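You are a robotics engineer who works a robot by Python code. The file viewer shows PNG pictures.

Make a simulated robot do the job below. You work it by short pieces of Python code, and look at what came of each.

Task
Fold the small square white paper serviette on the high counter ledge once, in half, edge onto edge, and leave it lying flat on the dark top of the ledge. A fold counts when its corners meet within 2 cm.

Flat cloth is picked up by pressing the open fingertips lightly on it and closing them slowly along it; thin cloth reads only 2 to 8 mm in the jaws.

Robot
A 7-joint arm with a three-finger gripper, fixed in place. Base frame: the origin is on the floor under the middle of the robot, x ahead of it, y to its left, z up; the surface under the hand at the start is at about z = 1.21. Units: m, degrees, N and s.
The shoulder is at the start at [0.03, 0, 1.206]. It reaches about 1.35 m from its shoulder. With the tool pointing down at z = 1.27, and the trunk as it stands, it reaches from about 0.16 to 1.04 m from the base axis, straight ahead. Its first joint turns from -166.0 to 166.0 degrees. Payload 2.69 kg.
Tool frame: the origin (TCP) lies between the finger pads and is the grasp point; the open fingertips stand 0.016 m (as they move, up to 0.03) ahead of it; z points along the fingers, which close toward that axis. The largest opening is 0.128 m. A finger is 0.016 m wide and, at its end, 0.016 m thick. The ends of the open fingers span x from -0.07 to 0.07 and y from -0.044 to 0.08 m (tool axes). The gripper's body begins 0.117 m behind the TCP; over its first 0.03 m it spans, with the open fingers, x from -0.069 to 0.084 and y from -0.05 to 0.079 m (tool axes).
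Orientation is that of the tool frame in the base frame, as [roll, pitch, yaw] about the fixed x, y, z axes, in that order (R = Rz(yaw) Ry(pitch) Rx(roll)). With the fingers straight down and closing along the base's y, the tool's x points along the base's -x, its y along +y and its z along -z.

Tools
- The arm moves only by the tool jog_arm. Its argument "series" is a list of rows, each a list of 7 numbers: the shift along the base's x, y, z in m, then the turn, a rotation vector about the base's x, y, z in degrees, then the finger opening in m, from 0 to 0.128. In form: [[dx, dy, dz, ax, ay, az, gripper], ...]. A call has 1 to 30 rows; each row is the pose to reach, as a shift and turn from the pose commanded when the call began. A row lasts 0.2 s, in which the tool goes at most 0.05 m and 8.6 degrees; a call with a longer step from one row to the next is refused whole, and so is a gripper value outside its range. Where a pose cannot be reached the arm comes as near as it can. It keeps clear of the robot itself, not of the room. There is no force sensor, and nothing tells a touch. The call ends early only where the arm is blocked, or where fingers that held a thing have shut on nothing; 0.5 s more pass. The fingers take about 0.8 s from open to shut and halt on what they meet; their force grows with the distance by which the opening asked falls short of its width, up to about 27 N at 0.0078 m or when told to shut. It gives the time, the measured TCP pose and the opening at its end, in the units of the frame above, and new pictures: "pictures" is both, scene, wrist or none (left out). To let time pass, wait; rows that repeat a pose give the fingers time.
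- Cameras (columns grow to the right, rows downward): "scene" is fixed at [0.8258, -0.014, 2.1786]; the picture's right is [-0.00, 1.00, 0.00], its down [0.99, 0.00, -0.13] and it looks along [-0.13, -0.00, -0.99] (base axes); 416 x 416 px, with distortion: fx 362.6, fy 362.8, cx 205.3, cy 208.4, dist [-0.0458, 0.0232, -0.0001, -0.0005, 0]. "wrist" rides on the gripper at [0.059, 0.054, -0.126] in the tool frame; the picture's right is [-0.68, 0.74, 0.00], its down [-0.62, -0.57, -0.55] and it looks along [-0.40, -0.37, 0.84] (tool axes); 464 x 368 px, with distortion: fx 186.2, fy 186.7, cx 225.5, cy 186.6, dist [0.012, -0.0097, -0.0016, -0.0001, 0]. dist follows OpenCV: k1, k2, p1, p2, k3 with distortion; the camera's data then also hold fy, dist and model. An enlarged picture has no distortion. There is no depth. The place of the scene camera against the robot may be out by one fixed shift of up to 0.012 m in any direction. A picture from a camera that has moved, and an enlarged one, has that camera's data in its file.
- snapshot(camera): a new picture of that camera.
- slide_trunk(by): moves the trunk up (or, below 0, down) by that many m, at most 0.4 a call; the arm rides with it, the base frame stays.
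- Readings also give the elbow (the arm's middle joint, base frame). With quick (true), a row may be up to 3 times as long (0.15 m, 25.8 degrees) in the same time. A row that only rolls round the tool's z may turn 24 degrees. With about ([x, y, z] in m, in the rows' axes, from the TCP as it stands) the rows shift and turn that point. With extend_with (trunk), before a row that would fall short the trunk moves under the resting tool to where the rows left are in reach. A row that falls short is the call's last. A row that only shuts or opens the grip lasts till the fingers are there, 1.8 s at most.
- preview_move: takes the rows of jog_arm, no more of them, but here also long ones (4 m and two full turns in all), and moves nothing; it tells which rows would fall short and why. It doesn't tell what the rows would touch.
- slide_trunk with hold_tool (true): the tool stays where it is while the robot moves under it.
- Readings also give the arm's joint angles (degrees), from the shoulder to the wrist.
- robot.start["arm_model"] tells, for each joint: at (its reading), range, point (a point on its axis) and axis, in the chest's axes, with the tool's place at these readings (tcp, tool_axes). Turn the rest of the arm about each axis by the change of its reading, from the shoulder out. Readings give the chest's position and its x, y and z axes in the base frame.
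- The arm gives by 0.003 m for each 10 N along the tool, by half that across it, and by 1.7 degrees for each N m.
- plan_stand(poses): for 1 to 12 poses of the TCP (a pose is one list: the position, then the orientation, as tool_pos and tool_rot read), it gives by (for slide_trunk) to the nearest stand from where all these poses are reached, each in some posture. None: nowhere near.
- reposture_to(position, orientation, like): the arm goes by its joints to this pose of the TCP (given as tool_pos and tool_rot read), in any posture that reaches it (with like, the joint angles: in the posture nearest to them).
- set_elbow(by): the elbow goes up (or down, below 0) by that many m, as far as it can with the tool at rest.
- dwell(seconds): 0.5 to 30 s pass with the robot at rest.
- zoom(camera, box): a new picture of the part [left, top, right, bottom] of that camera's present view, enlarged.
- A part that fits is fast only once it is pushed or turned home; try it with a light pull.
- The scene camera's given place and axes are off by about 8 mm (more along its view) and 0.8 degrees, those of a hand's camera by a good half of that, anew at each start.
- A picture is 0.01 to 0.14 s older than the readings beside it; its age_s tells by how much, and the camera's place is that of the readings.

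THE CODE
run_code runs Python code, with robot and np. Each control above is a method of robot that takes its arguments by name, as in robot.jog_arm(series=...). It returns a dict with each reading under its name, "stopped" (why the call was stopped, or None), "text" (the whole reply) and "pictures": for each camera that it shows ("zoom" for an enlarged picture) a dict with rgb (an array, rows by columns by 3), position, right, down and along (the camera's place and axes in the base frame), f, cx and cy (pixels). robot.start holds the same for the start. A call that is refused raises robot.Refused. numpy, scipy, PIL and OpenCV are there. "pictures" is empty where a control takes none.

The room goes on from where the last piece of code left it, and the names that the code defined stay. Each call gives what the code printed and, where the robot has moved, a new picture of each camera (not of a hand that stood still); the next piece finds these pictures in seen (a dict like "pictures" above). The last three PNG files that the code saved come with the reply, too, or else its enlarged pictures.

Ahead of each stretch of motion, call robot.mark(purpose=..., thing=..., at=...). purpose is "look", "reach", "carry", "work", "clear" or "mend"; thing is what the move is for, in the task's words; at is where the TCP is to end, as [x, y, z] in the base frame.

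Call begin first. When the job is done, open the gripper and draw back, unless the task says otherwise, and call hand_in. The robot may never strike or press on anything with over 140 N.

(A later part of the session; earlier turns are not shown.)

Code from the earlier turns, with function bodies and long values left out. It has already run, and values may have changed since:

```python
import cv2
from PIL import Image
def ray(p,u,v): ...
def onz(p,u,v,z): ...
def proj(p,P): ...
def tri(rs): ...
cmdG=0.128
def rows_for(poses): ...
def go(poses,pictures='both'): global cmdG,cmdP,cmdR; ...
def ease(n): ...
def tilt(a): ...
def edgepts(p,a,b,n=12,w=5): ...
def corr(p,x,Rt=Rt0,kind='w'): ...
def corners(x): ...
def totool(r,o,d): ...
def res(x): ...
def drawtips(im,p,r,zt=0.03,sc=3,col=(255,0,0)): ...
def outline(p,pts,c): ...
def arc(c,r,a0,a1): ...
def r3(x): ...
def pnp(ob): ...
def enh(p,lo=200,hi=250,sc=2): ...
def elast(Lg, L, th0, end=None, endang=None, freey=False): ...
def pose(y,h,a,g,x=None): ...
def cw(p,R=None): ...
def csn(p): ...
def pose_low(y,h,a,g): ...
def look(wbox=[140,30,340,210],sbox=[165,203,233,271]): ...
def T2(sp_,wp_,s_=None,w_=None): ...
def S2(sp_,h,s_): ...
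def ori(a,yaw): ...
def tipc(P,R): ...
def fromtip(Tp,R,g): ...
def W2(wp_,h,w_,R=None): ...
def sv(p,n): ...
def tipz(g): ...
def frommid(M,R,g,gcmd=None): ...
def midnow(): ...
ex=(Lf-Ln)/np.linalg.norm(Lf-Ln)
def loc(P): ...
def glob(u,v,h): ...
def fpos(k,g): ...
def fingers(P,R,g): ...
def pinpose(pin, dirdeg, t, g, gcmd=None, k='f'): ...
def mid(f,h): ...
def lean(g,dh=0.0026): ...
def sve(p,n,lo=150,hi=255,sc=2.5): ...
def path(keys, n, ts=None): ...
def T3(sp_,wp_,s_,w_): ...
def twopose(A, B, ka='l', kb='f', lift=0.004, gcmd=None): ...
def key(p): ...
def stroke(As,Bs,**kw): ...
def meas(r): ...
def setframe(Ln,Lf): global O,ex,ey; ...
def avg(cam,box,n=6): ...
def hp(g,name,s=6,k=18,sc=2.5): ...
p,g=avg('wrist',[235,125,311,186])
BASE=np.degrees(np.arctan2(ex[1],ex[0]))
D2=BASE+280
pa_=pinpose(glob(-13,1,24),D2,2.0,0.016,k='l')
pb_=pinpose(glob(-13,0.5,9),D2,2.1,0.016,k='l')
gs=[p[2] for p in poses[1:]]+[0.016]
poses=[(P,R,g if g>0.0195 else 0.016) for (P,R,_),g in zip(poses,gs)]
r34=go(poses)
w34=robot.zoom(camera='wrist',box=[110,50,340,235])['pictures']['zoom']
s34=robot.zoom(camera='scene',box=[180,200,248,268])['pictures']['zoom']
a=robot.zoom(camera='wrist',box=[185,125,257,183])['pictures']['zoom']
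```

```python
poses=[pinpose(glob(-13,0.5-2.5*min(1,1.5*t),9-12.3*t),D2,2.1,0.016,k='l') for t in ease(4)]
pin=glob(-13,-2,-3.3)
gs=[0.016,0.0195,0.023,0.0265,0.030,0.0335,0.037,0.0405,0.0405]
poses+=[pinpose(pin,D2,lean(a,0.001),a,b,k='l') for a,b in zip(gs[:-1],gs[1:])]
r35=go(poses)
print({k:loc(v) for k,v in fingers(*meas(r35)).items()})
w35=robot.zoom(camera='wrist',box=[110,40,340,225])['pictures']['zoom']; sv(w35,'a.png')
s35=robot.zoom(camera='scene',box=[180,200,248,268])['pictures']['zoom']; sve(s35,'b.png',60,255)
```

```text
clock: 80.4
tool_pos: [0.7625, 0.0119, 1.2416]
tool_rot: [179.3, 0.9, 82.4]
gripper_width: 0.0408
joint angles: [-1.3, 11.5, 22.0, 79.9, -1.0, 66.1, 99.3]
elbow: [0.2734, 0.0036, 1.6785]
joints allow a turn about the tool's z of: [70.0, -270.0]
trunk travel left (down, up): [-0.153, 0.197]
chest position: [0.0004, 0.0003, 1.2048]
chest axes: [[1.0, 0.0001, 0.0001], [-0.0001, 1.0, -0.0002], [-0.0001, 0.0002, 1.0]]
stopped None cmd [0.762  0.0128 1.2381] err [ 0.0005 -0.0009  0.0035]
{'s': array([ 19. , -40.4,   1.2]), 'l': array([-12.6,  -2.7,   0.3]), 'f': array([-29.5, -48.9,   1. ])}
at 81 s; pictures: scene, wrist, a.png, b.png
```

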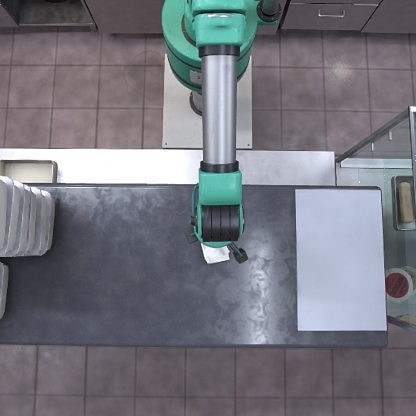

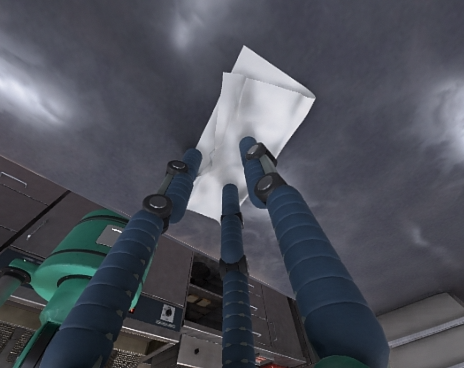

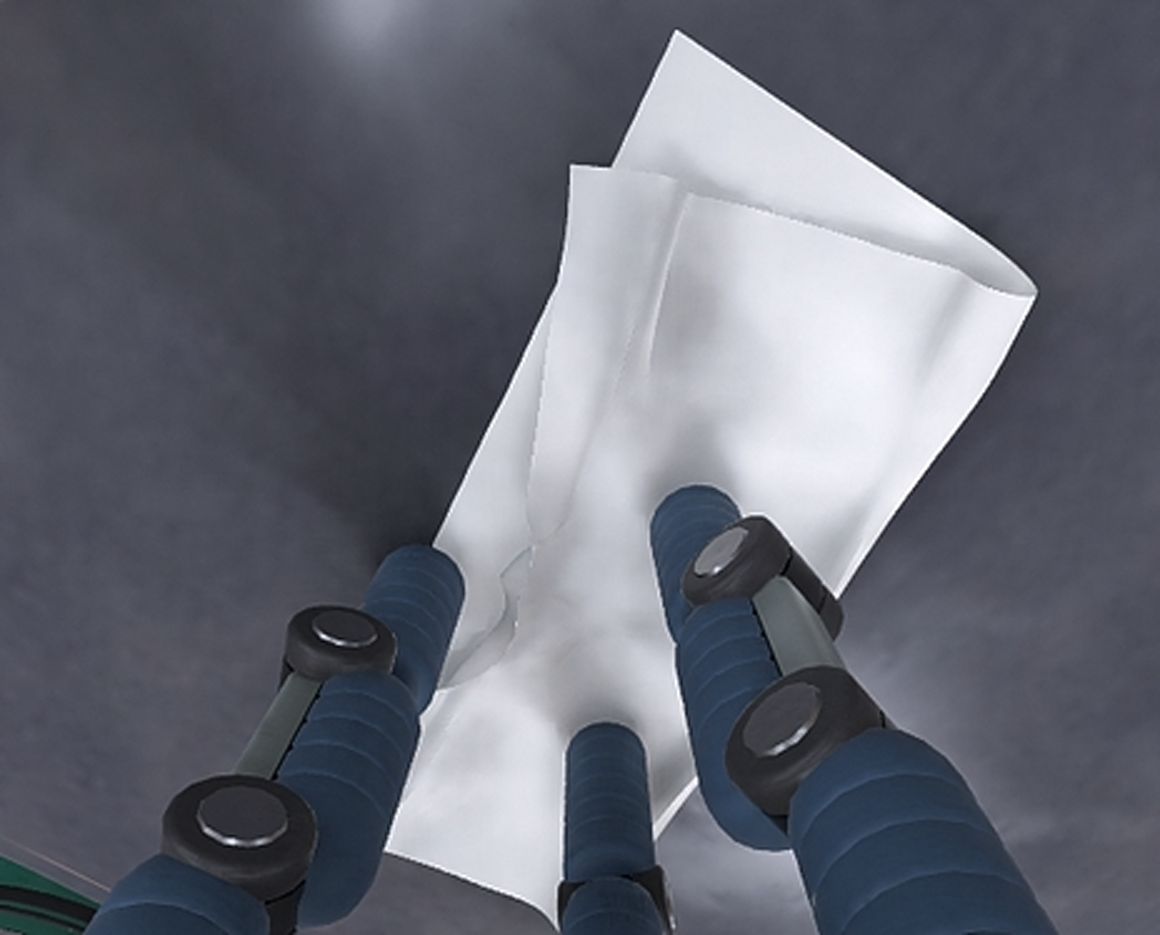

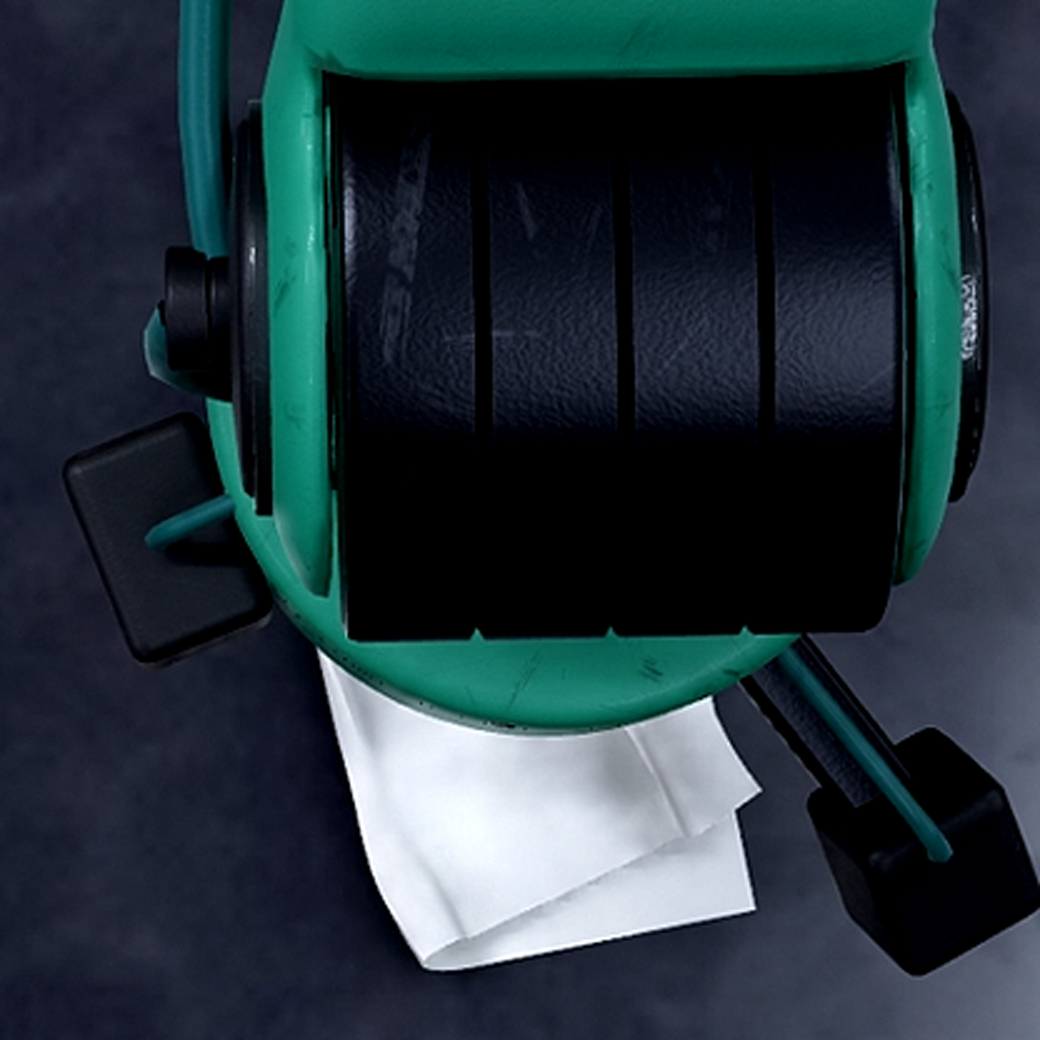

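```python
for nm,a_,h in (('low far',(676,30),0),('low edge',(611,167),0),('low edge',(433,545),0),('top far',(571,164),.003),('notch',(502,577),.005),('kink',(530,546),.004),('hem edge',(515,630),.011),('hem n',(440,688),.006),('side n',(387,849),.006),('side n',(540,905),.006),('fold',(675,810),.005),('fold',(837,595),.005)):
    print(nm,loc(W2(a_,h,w35)))
print(loc(S2((756,910),0,s35)),loc(S2((762,790),.003,s35)),loc(S2((424,964),.009,s35)),loc(S2((372,875),.007,s35)),loc(S2((320,655),.007,s35)))
a=robot.zoom(camera='wrist',box=[180,130,260,194])['pictures']['zoom']; sve(a,'a.png',60,240)
```

```text
low far [76.2 -2.4  0. ]
low edge [58.5 -2.2  0. ]
low edge [-5.3 -1.7  0. ]
top far [56.3  3.   3. ]
notch [ -3.2 -14.2   5. ]
kink [  3.8 -16.2   4. ]
hem edge [ -8.4 -19.4  11. ]
hem n [-27.9 -13.2   6. ]
side n [-68.5 -18.4   6. ]
side n [-68.3 -53.5   6. ]
fold [-33.4 -66.7   5. ]
fold [ 20.6 -67.7   5. ]
[74.8 -0.6  0. ] [54.4  4.7  3. ] [ 71.8 -59.7   9. ] [ 55.  -65.4   7. ] [ 15.6 -66.6   7. ]
at 81 s; pictures: a.png
```

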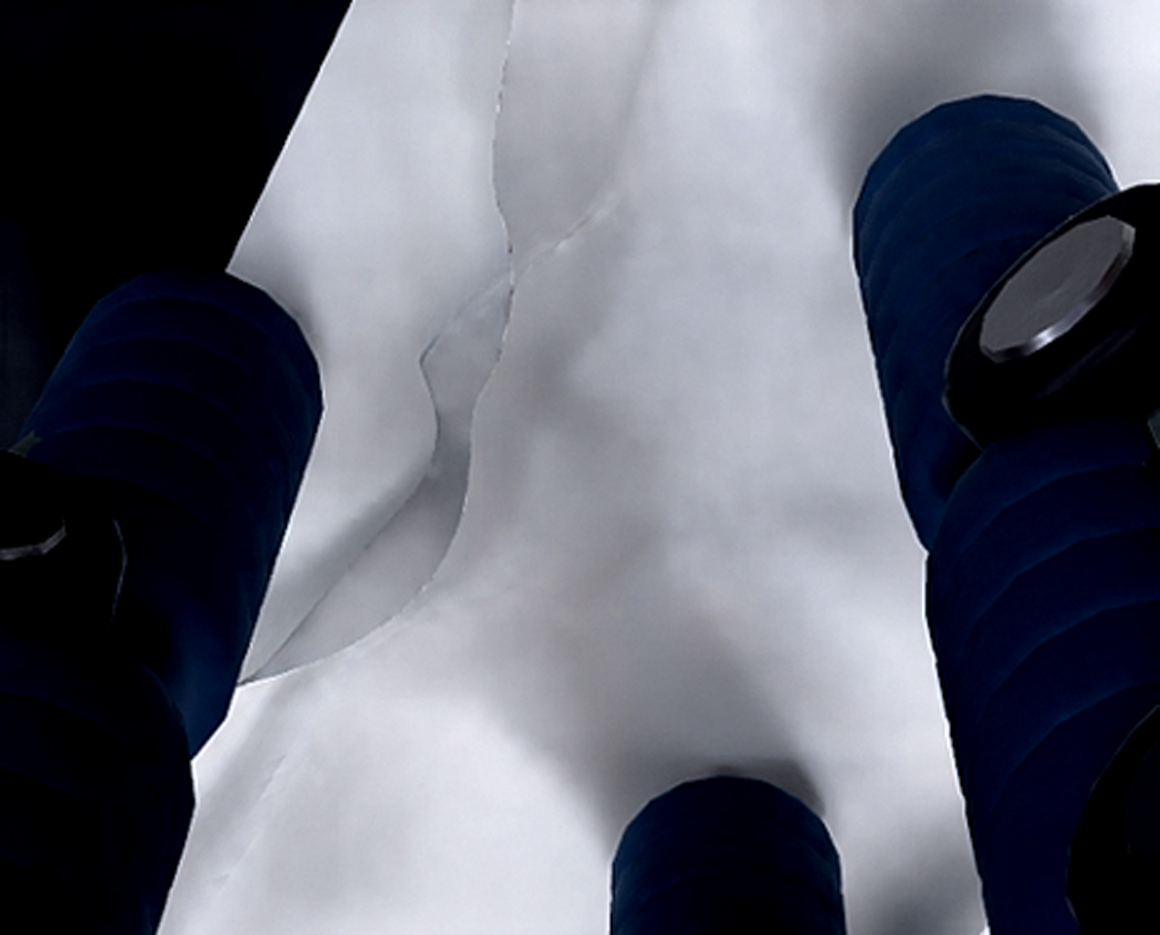

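```python
p0=pinpose(glob(-13,-3,15),D2+3,-2,0.036,k='l')
p1=twopose(glob(-8,-58,14),glob(-8,-35.5,18),'f','l',0.002)
p2=twopose(glob(-7,-58,9),glob(-7,-36,12),'f','l',0.002)
poses=path([key(p0),key(p1),key(p2)],10,[0,.33,.8,1])
gs=[p[2] for p in poses]
poses=[(P,R,g if g>p2[2]+0.0035 else p2[2]) for (P,R,_),g in zip(poses,gs)]
robot.mark(purpose='mend',thing='paper serviette',at=(p2[0]-[0,0,0.01]).round(4).tolist())
r36=go(poses)
print({k:loc(v) for k,v in fingers(*meas(r36)).items()})
w36=robot.zoom(camera='wrist',box=[100,50,330,235])['pictures']['zoom']; sv(w36,'a.png')
s36=robot.zoom(camera='scene',box=[180,200,248,268])['pictures']['zoom']; sve(s36,'b.png',60,255)
```

```text
clock: 83.2
tool_pos: [0.7707, -0.008, 1.2513]
tool_rot: [174.3, -7.8, 102.4]
gripper_width: 0.0088
joint angles: [4.0, 10.4, 22.4, 80.2, 10.1, 64.0, 69.8]
elbow: [0.2663, -0.0174, 1.6865]
joints allow a turn about the tool's z of: [100.0, -240.0]
trunk travel left (down, up): [-0.153, 0.197]
chest position: [0.0007, 0.0001, 1.2048]
chest axes: [[1.0, 0.0001, -0.0001], [-0.0001, 1.0, 0.0], [0.0001, 0.0, 1.0]]
stopped None cmd [ 0.7711 -0.0076  1.2503] err [-0.0004 -0.0004  0.001 ]
{'s': array([ 11. , -47.6,  13.5]), 'l': array([ -7.5, -36.7,  13.1]), 'f': array([ -7.5, -57.9,  10.2])}
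at 83 s; pictures: scene, wrist, a.png, b.png
```

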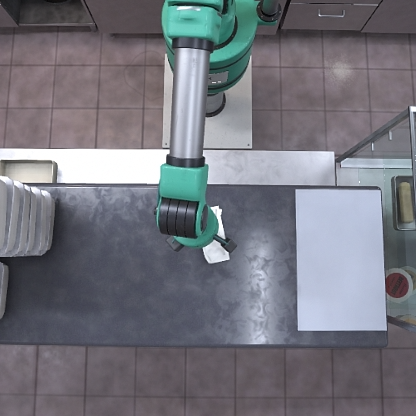

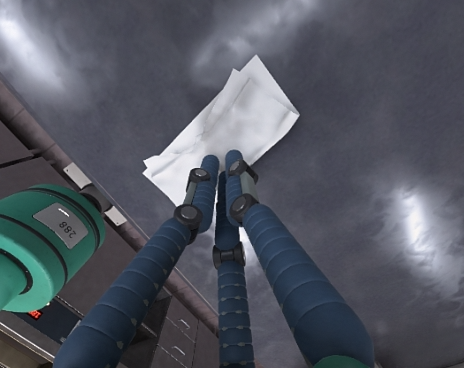

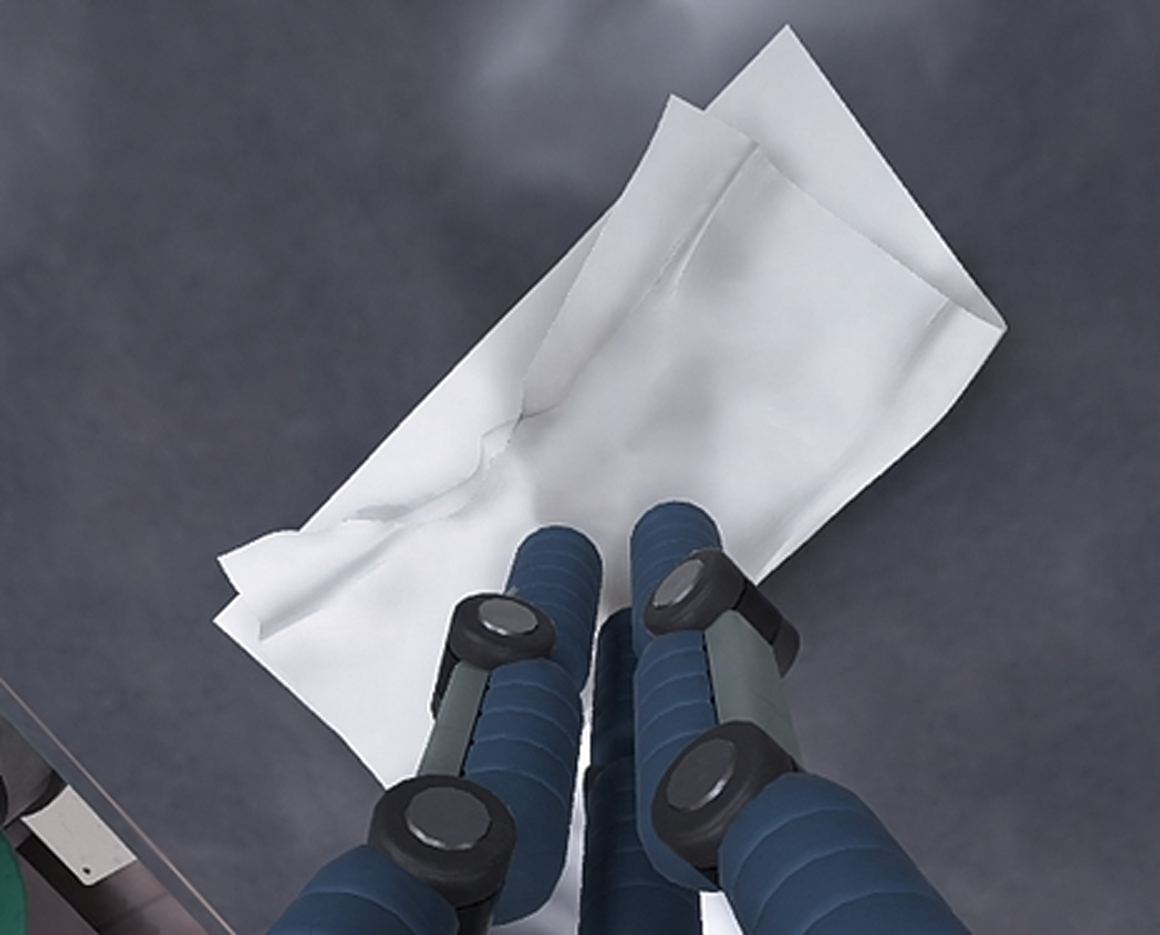

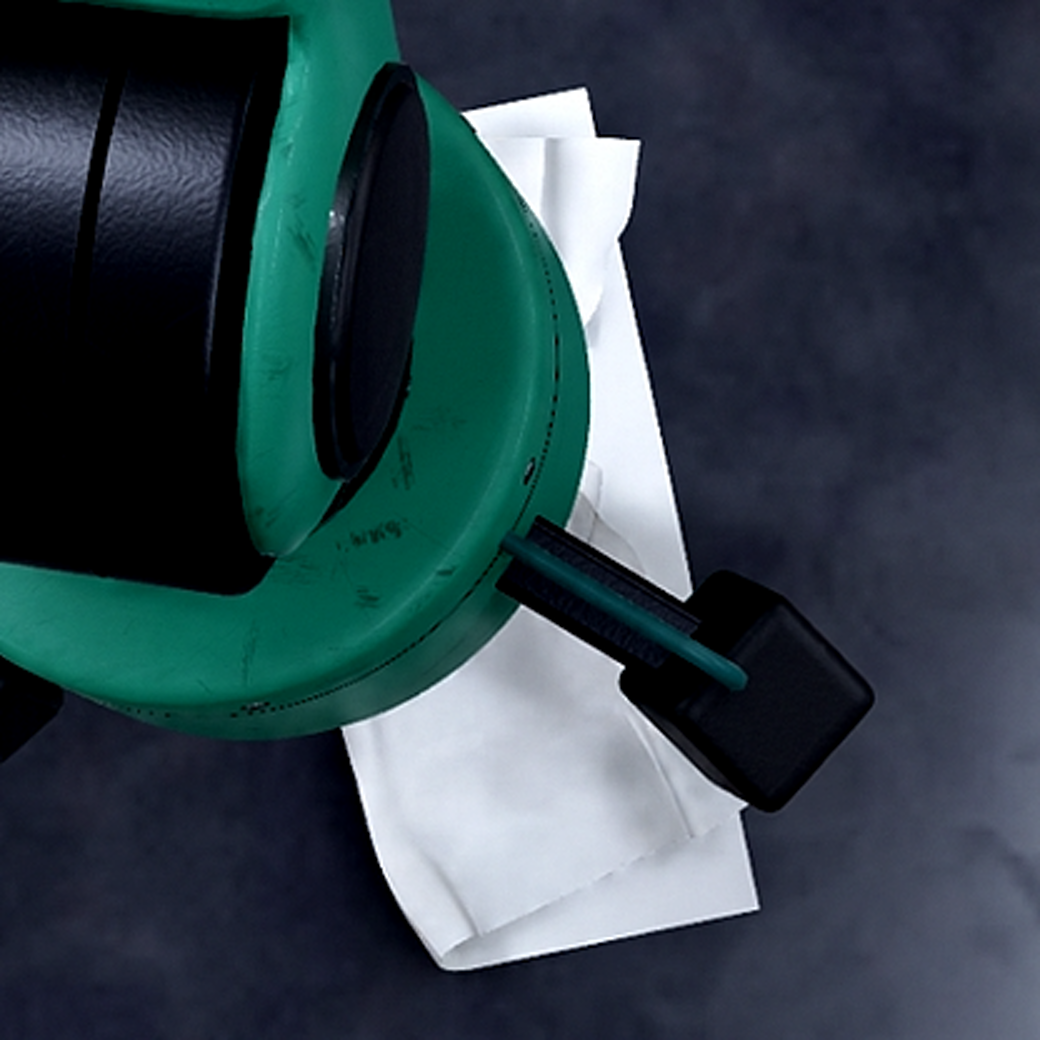

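```python
for nm,a_,h in (('low near',(213,622),0),('low far',(787,24),0),('top near',(217,558),.003),('top far',(671,94),.003),('notch',(482,436),.005),('kink',(521,418),.004),('hem edge',(460,508),.010)):
    print(nm,loc(W2(a_,h,w36)))
g0=cmdG
poses=[twopose(glob(-7,-58+t,9-11.5*t),glob(-7,-36+t,12-12*t),'f','l',0.002,gcmd=g0) for t in ease(3)]
ds=[22,25.5,29.5,34,38.5,43,47.5,52,55]; hs=[0,0,0,0,0,0,0,-0.3,-0.6]; ls=[2,2.2,2.5,2.8,3,3.2,3.4,3.6,3.8]
ps=[twopose(glob(-7,-57,-2.5),glob(-7,-57+d,h),'f','l',l/1000) for d,h,l in zip(ds,hs,ls)]
gs=[p[2] for p in ps[1:]]+[ps[-1][2]]
poses+=[(p[0],p[1],g) for p,g in zip(ps,gs)]
r37=go(poses)
print({k:loc(v) for k,v in fingers(*meas(r37)).items()})
w37=robot.zoom(camera='wrist',box=[100,70,330,255])['pictures']['zoom']; sv(w37,'a.png')
a=robot.zoom(camera='wrist',box=[160,115,250,187])['pictures']['zoom']; sve(a,'b.png',60,240)
```

```text
low near [-71.4  -0.6   0. ]
low far [77.3 -0.8  0. ]
top near [-58.4   6.7   3. ]
top far [57.3  4.3  3. ]
notch [ -3.  -12.1   5. ]
kink [  4.2 -14.6   4. ]
hem edge [-14.1 -18.2  10. ]
clock: 86.2
tool_pos: [0.7766, 0.016, 1.2427]
tool_rot: [175.6, -1.7, 102.4]
gripper_width: 0.047
joint angles: [-0.2, 11.0, 22.4, 79.8, 2.9, 62.8, 76.6]
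elbow: [0.2703, 0.0012, 1.6786]
joints allow a turn about the tool's z of: [90.0, -240.0]
trunk travel left (down, up): [-0.153, 0.197]
chest position: [0.0005, 0.0002, 1.2048]
chest axes: [[1.0, 0.0001, 0.0], [-0.0001, 1.0, -0.0001], [0.0, 0.0001, 1.0]]
stopped None cmd [0.7766 0.0145 1.2403] err [-0.      0.0015  0.0024]
{'s': array([ 40.5, -28.3,   4.5]), 'l': array([-6.6, -0.9,  1.7]), 'f': array([ -6.6, -55.5,   0.1])}
at 86 s; pictures: scene, wrist, a.png, b.png
```

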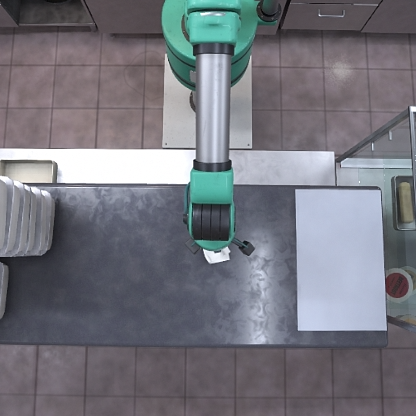

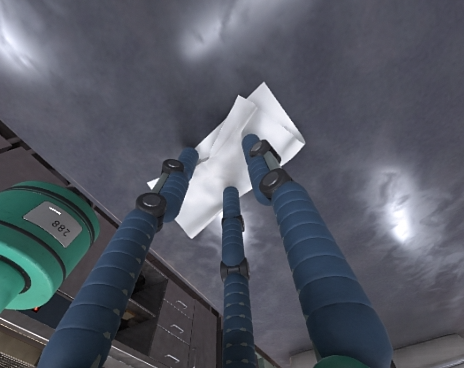

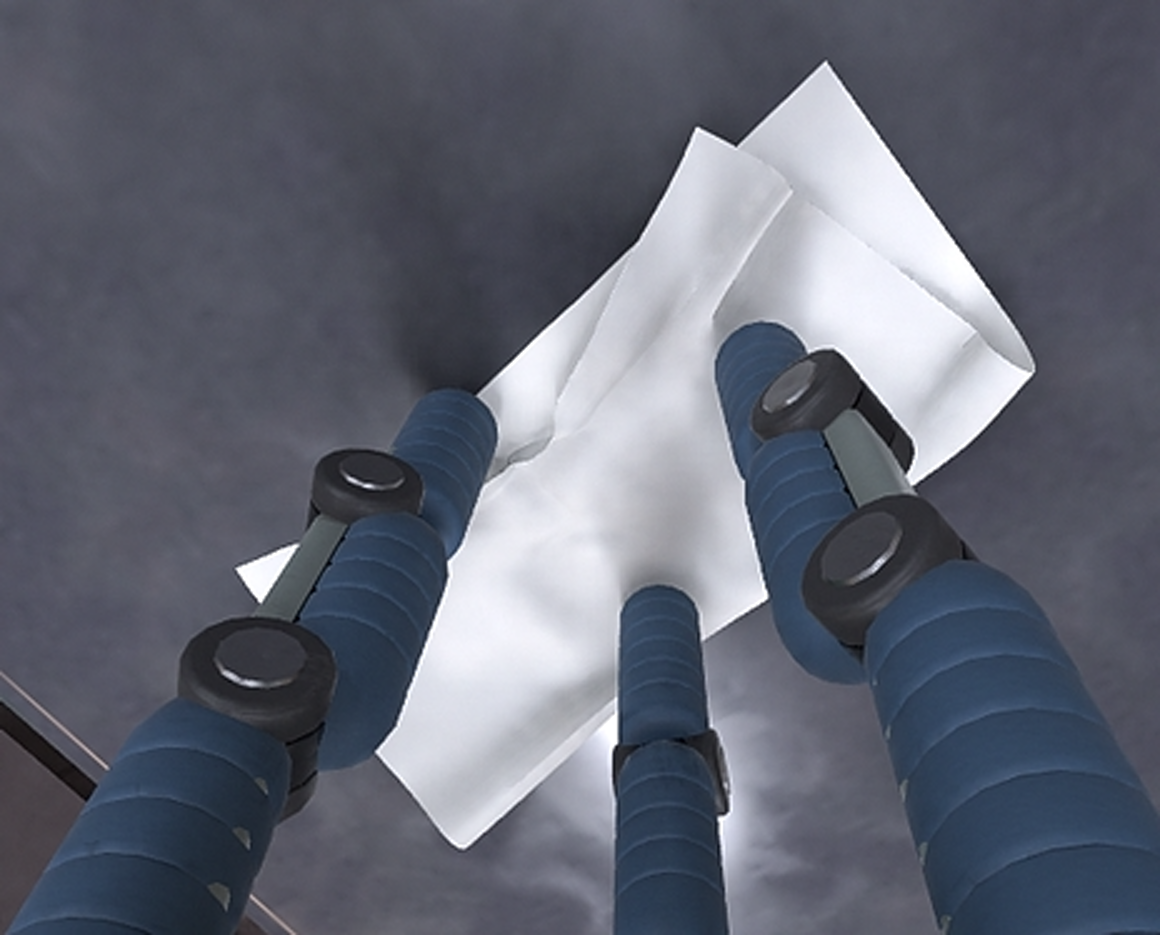

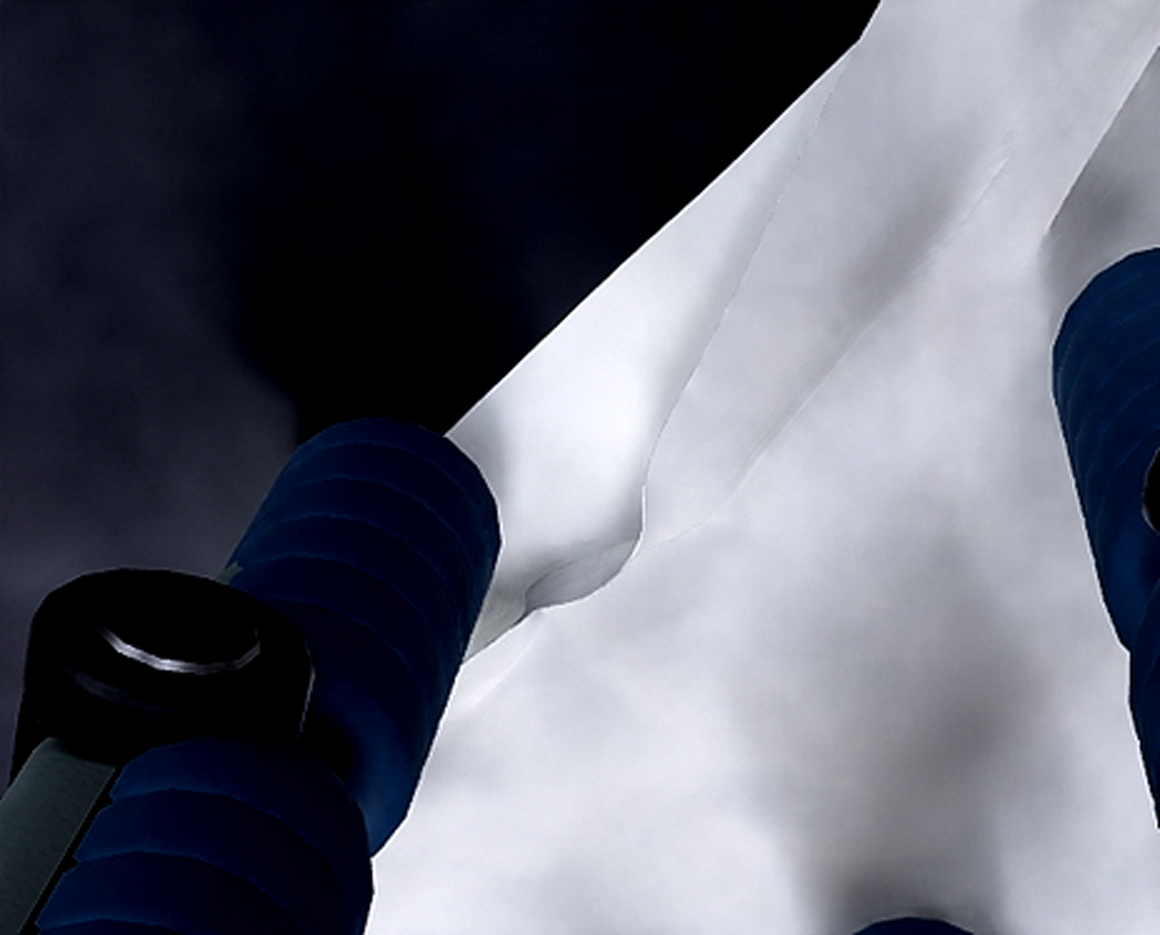

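```python
for nm,a_,h in (('low far',(826,61),0),('low edge',(478,393),0),('top near',(235,570),.003),('top far',(697,127),.003),('kink',(553,430),.004),('fold near',(460,850),.009),('fold far',(1035,370),.01),('fold',(702,638),.002),('fold',(616,700),.004),('fold',(915,485),.006),('crease far',(793,190),.007)):
    print(nm,loc(W2(a_,h,w37)))
s37=robot.zoom(camera='scene',box=[198,238,232,272])['pictures']['zoom']; sve(s37,'c.png',120,255)
```

```text
low far [77.2 -1.5  0. ]
low edge [ 0.4 -0.9  0. ]
top near [-57.9   7.4   3. ]
top far [56.7  5.2  3. ]
kink [  6.3 -14.    4. ]
fold near [-76.  -67.8   9. ]
fold far [ 74.4 -60.5  10. ]
fold [ -3.5 -66.6   2. ]
fold [-25.7 -64.7   4. ]
fold [ 47.6 -66.3   6. ]
crease far [ 61.8 -11.1   7. ]
at 86 s; pictures: c.png
```

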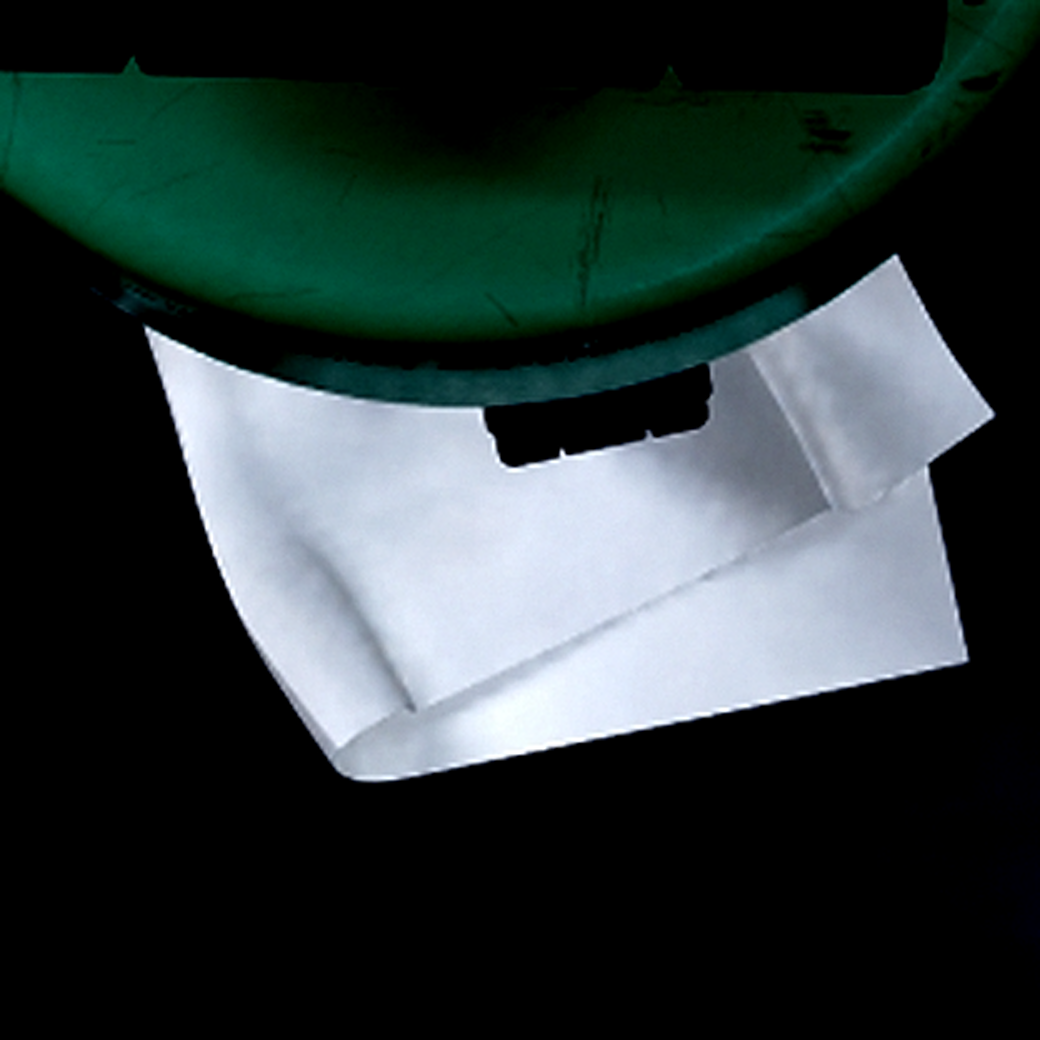

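```python
ds=[55,58,61,64,67,70]
ps=[twopose(glob(-7,-2-d,-1.8),glob(-7,-2,-3.1),'f','l',0.0007) for d in ds]
gs=[p[2] for p in ps[1:]]+[ps[-1][2]]
poses=[(p[0],p[1],g) for p,g in zip(ps,gs)]
robot.mark(purpose='mend',thing='paper serviette',at=poses[-1][0].round(4).tolist())
r38=go(poses)
print({k:loc(v) for k,v in fingers(*meas(r38)).items()})
w38=robot.zoom(camera='wrist',box=[100,70,330,255])['pictures']['zoom']; sv(w38,'a.png')
s38=robot.zoom(camera='scene',box=[198,238,232,272])['pictures']['zoom']; sve(s38,'c.png',120,255)
```

```text
clock: 87.6
tool_pos: [0.7826, 0.0111, 1.2405]
tool_rot: [179.4, 0.7, 102.4]
gripper_width: 0.065
joint angles: [-1.0, 14.0, 21.3, 77.0, -0.7, 67.0, 78.9]
elbow: [0.2951, 0.0067, 1.6757]
joints allow a turn about the tool's z of: [90.0, -250.0]
trunk travel left (down, up): [-0.153, 0.197]
chest position: [0.0003, 0.0002, 1.2048]
chest axes: [[1.0, 0.0001, 0.0002], [-0.0001, 1.0, -0.0001], [-0.0002, 0.0001, 1.0]]
stopped None cmd [0.7842 0.0102 1.2374] err [-0.0016  0.0009  0.0031]
{'s': array([ 52.4, -35.6,   1.3]), 'l': array([-8.4, -0.5,  0.2]), 'f': array([ -8.4, -70.6,   1.1])}
at 88 s; pictures: scene, wrist, a.png, c.png
```

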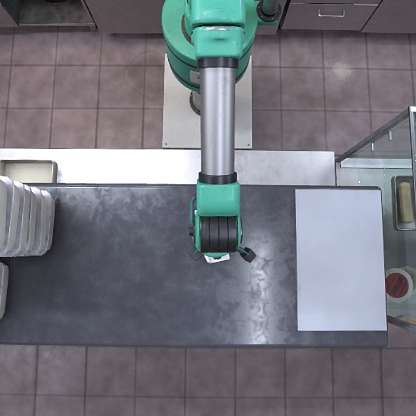

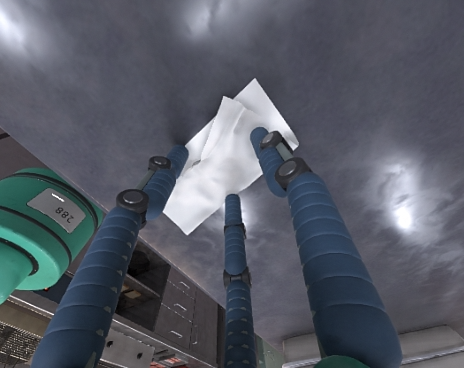

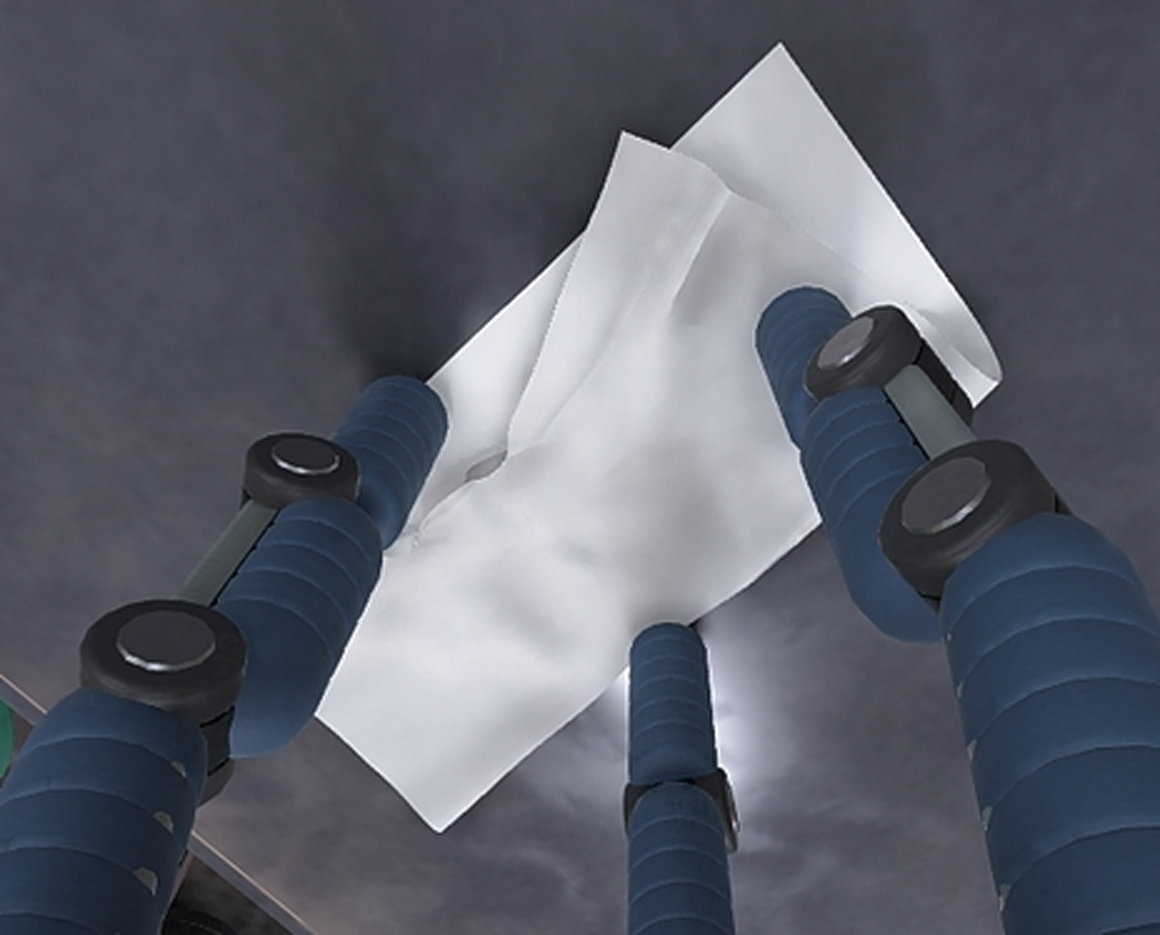

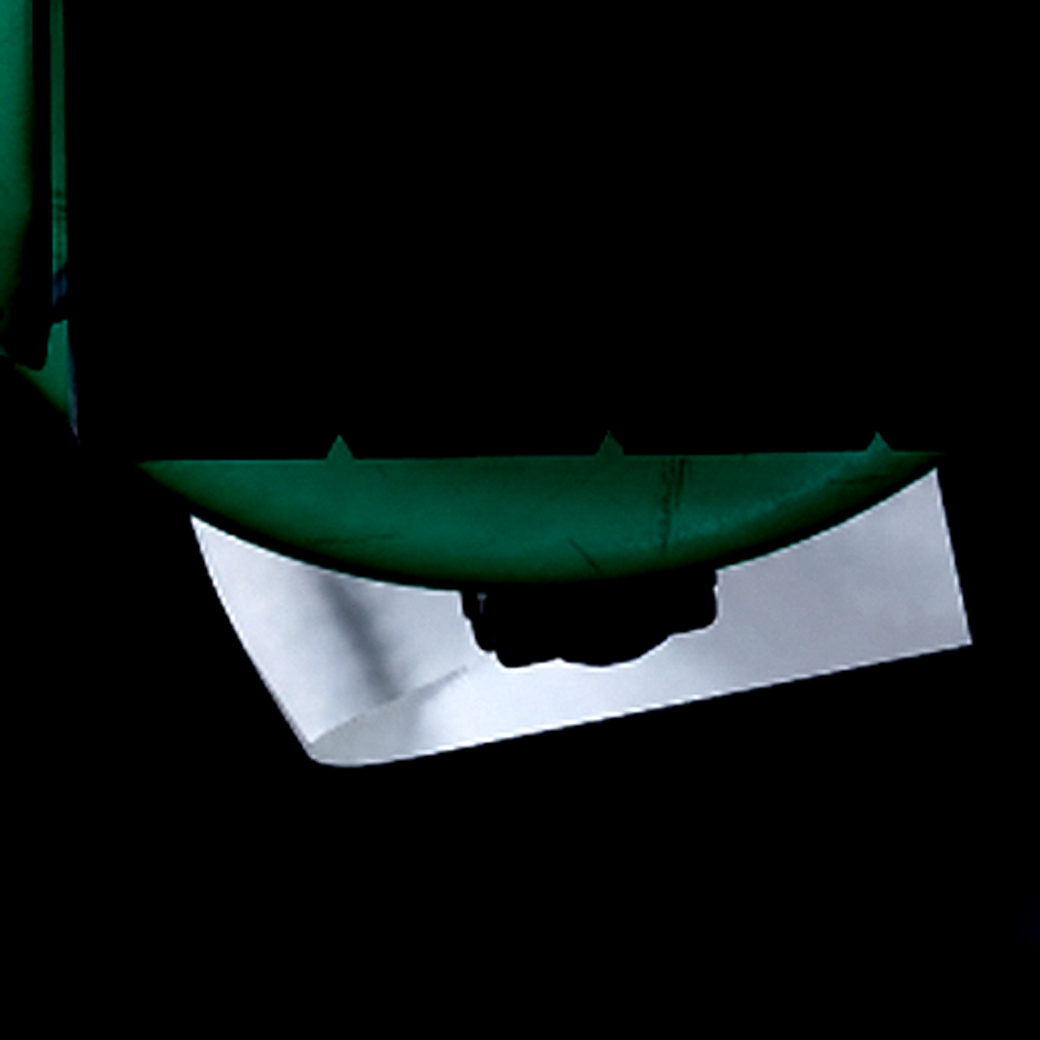

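```python
for nm,a_,h in (('low far',(781,42),0),('low edge',(427,382),0),('top far',(622,130),.003),('top far',(622,130),.008),('cross',(669,149),0),('cross',(585,232),0),('kink',(507,452),.004),('edge',(420,527),.005),('fold near',(439,833),.009),('fold far',(1002,378),.01),('fold',(693,623),.002),('fold',(820,522),.006),('crease far',(730,191),.006)):
    print(nm,loc(W2(a_,h,w38)))
p,g=avg('wrist',[175,125,265,197],3); hp(g,'a.png',8,20)
sve(p,'b.png',100,240)
```

```text
low far [75.2 -1.   0. ]
low edge [-1.6 -0.2  0. ]
top far [50.7  6.4  3. ]
top far [51.2  6.9  8. ]
cross [54.  -0.7  0. ]
cross [36.  -0.8  0. ]
kink [  0.5 -17.8   4. ]
edge [-22.  -17.1   5. ]
fold near [-78.  -71.3   9. ]
fold far [ 72.1 -61.9  10. ]
fold [ -0.4 -70.    2. ]
fold [ 33.4 -66.    6. ]
crease far [ 57.2 -10.4   6. ]
at 88 s; pictures: a.png, b.png
```

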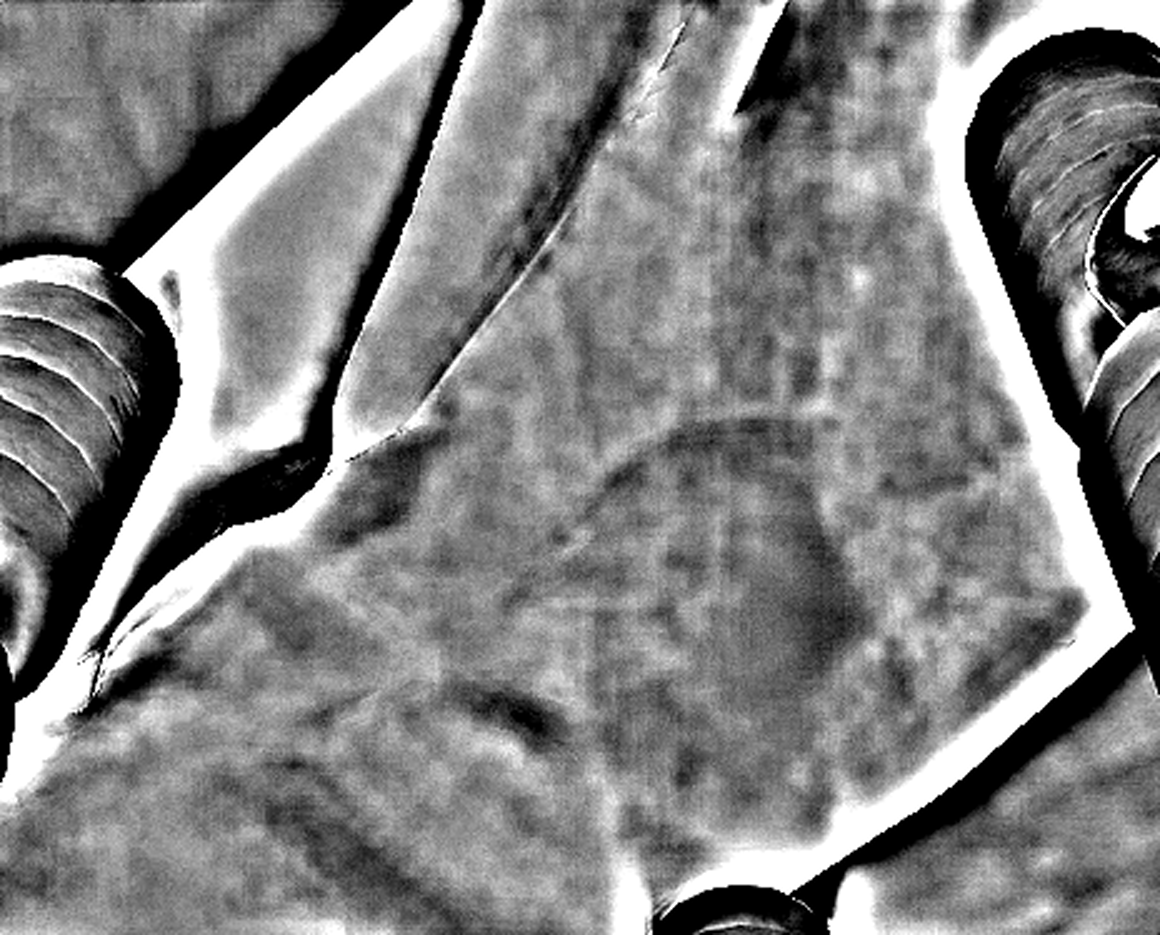

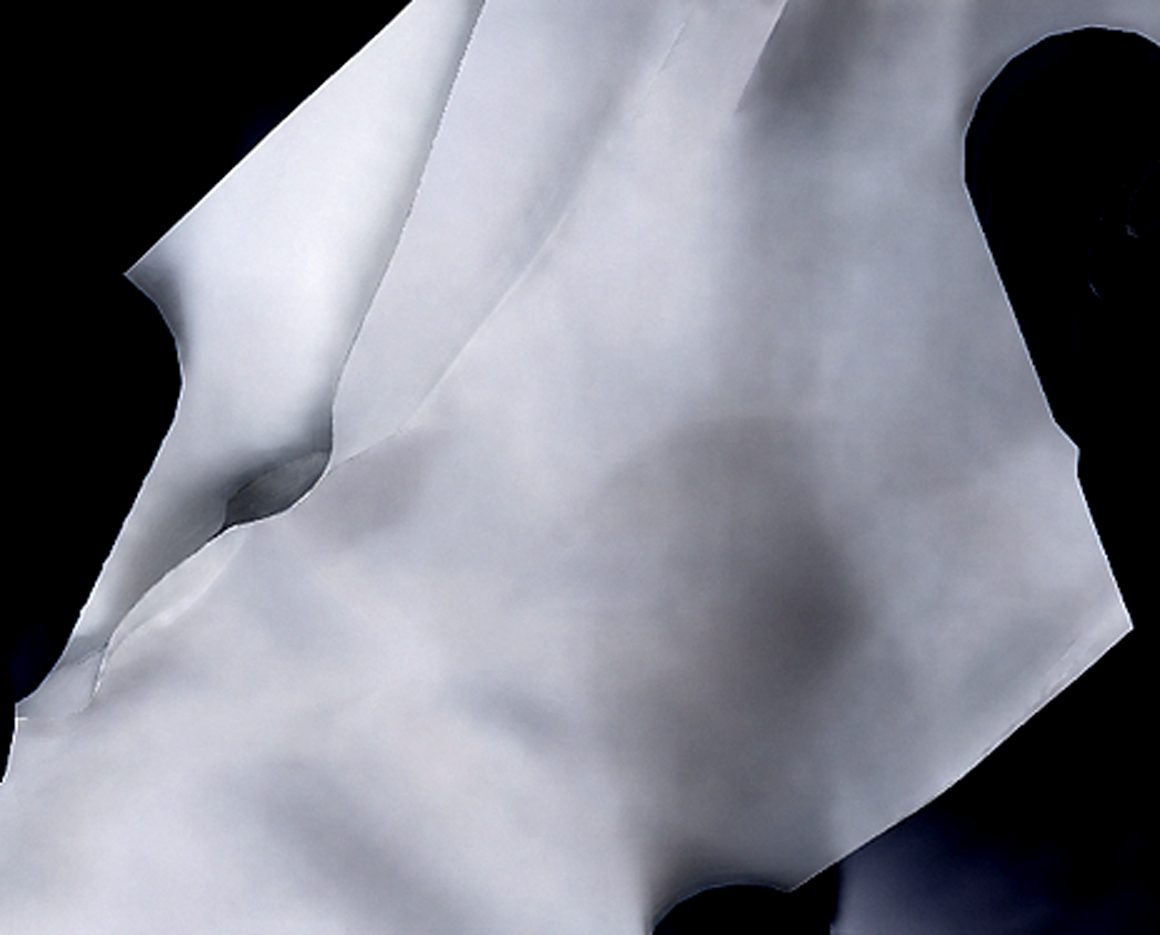

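```python
def dirv(a): return np.array([np.cos(np.radians(a)),np.sin(np.radians(a))])
PIN=np.array([10,-3.]); dv=dirv(307)
p0=twopose(glob(-5,-2,13),glob(50,-36,14),'l','s',0.003)
p1=twopose(glob(*PIN,15),glob(*(PIN+dv*27),16),'l','s',0.004)
p2=twopose(glob(*PIN,11),glob(*(PIN+dv*26),12),'l','s',0.004)
poses=path([key(p0),key(p1),key(p2)],9,[0,.33,.85,1])
poses=[(P,R,g if g>p2[2]+0.0035 else p2[2]) for (P,R,g) in poses]
robot.mark(purpose='mend',thing='paper serviette',at=(p2[0]-[0,0,0.012]).round(4).tolist())
r39=go(poses)
print({k:loc(v) for k,v in fingers(*meas(r39)).items()})
w39=robot.zoom(camera='wrist',box=[110,60,340,245])['pictures']['zoom']; sv(w39,'a.png')
s39=robot.zoom(camera='scene',box=[180,200,248,268])['pictures']['zoom']; sve(s39,'b.png',60,255)
```

```text
clock: 90.3
tool_pos: [0.7821, 0.0318, 1.2525]
tool_rot: [-176.6, 9.9, 79.6]
gripper_width: 0.0137
joint angles: [-5.7, 17.9, 19.4, 72.7, -8.8, 76.2, 108.9]
elbow: [0.3151, 0.0307, 1.6604]
joints allow a turn about the tool's z of: [60.0, -280.0]
trunk travel left (down, up): [-0.153, 0.197]
chest position: [0.0006, 0.0001, 1.2048]
chest axes: [[1.0, 0.0001, -0.0001], [-0.0001, 1.0, 0.0], [0.0001, 0.0, 1.0]]
stopped None cmd [0.7817 0.0329 1.2522] err [ 0.0004 -0.0011  0.0003]
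{'s': array([ 25.6, -24.7,  12.3]), 'l': array([10.1, -4.2, 11.4]), 'f': array([  0.2, -27.6,  15.8])}
at 90 s; pictures: scene, wrist, a.png, b.png
```

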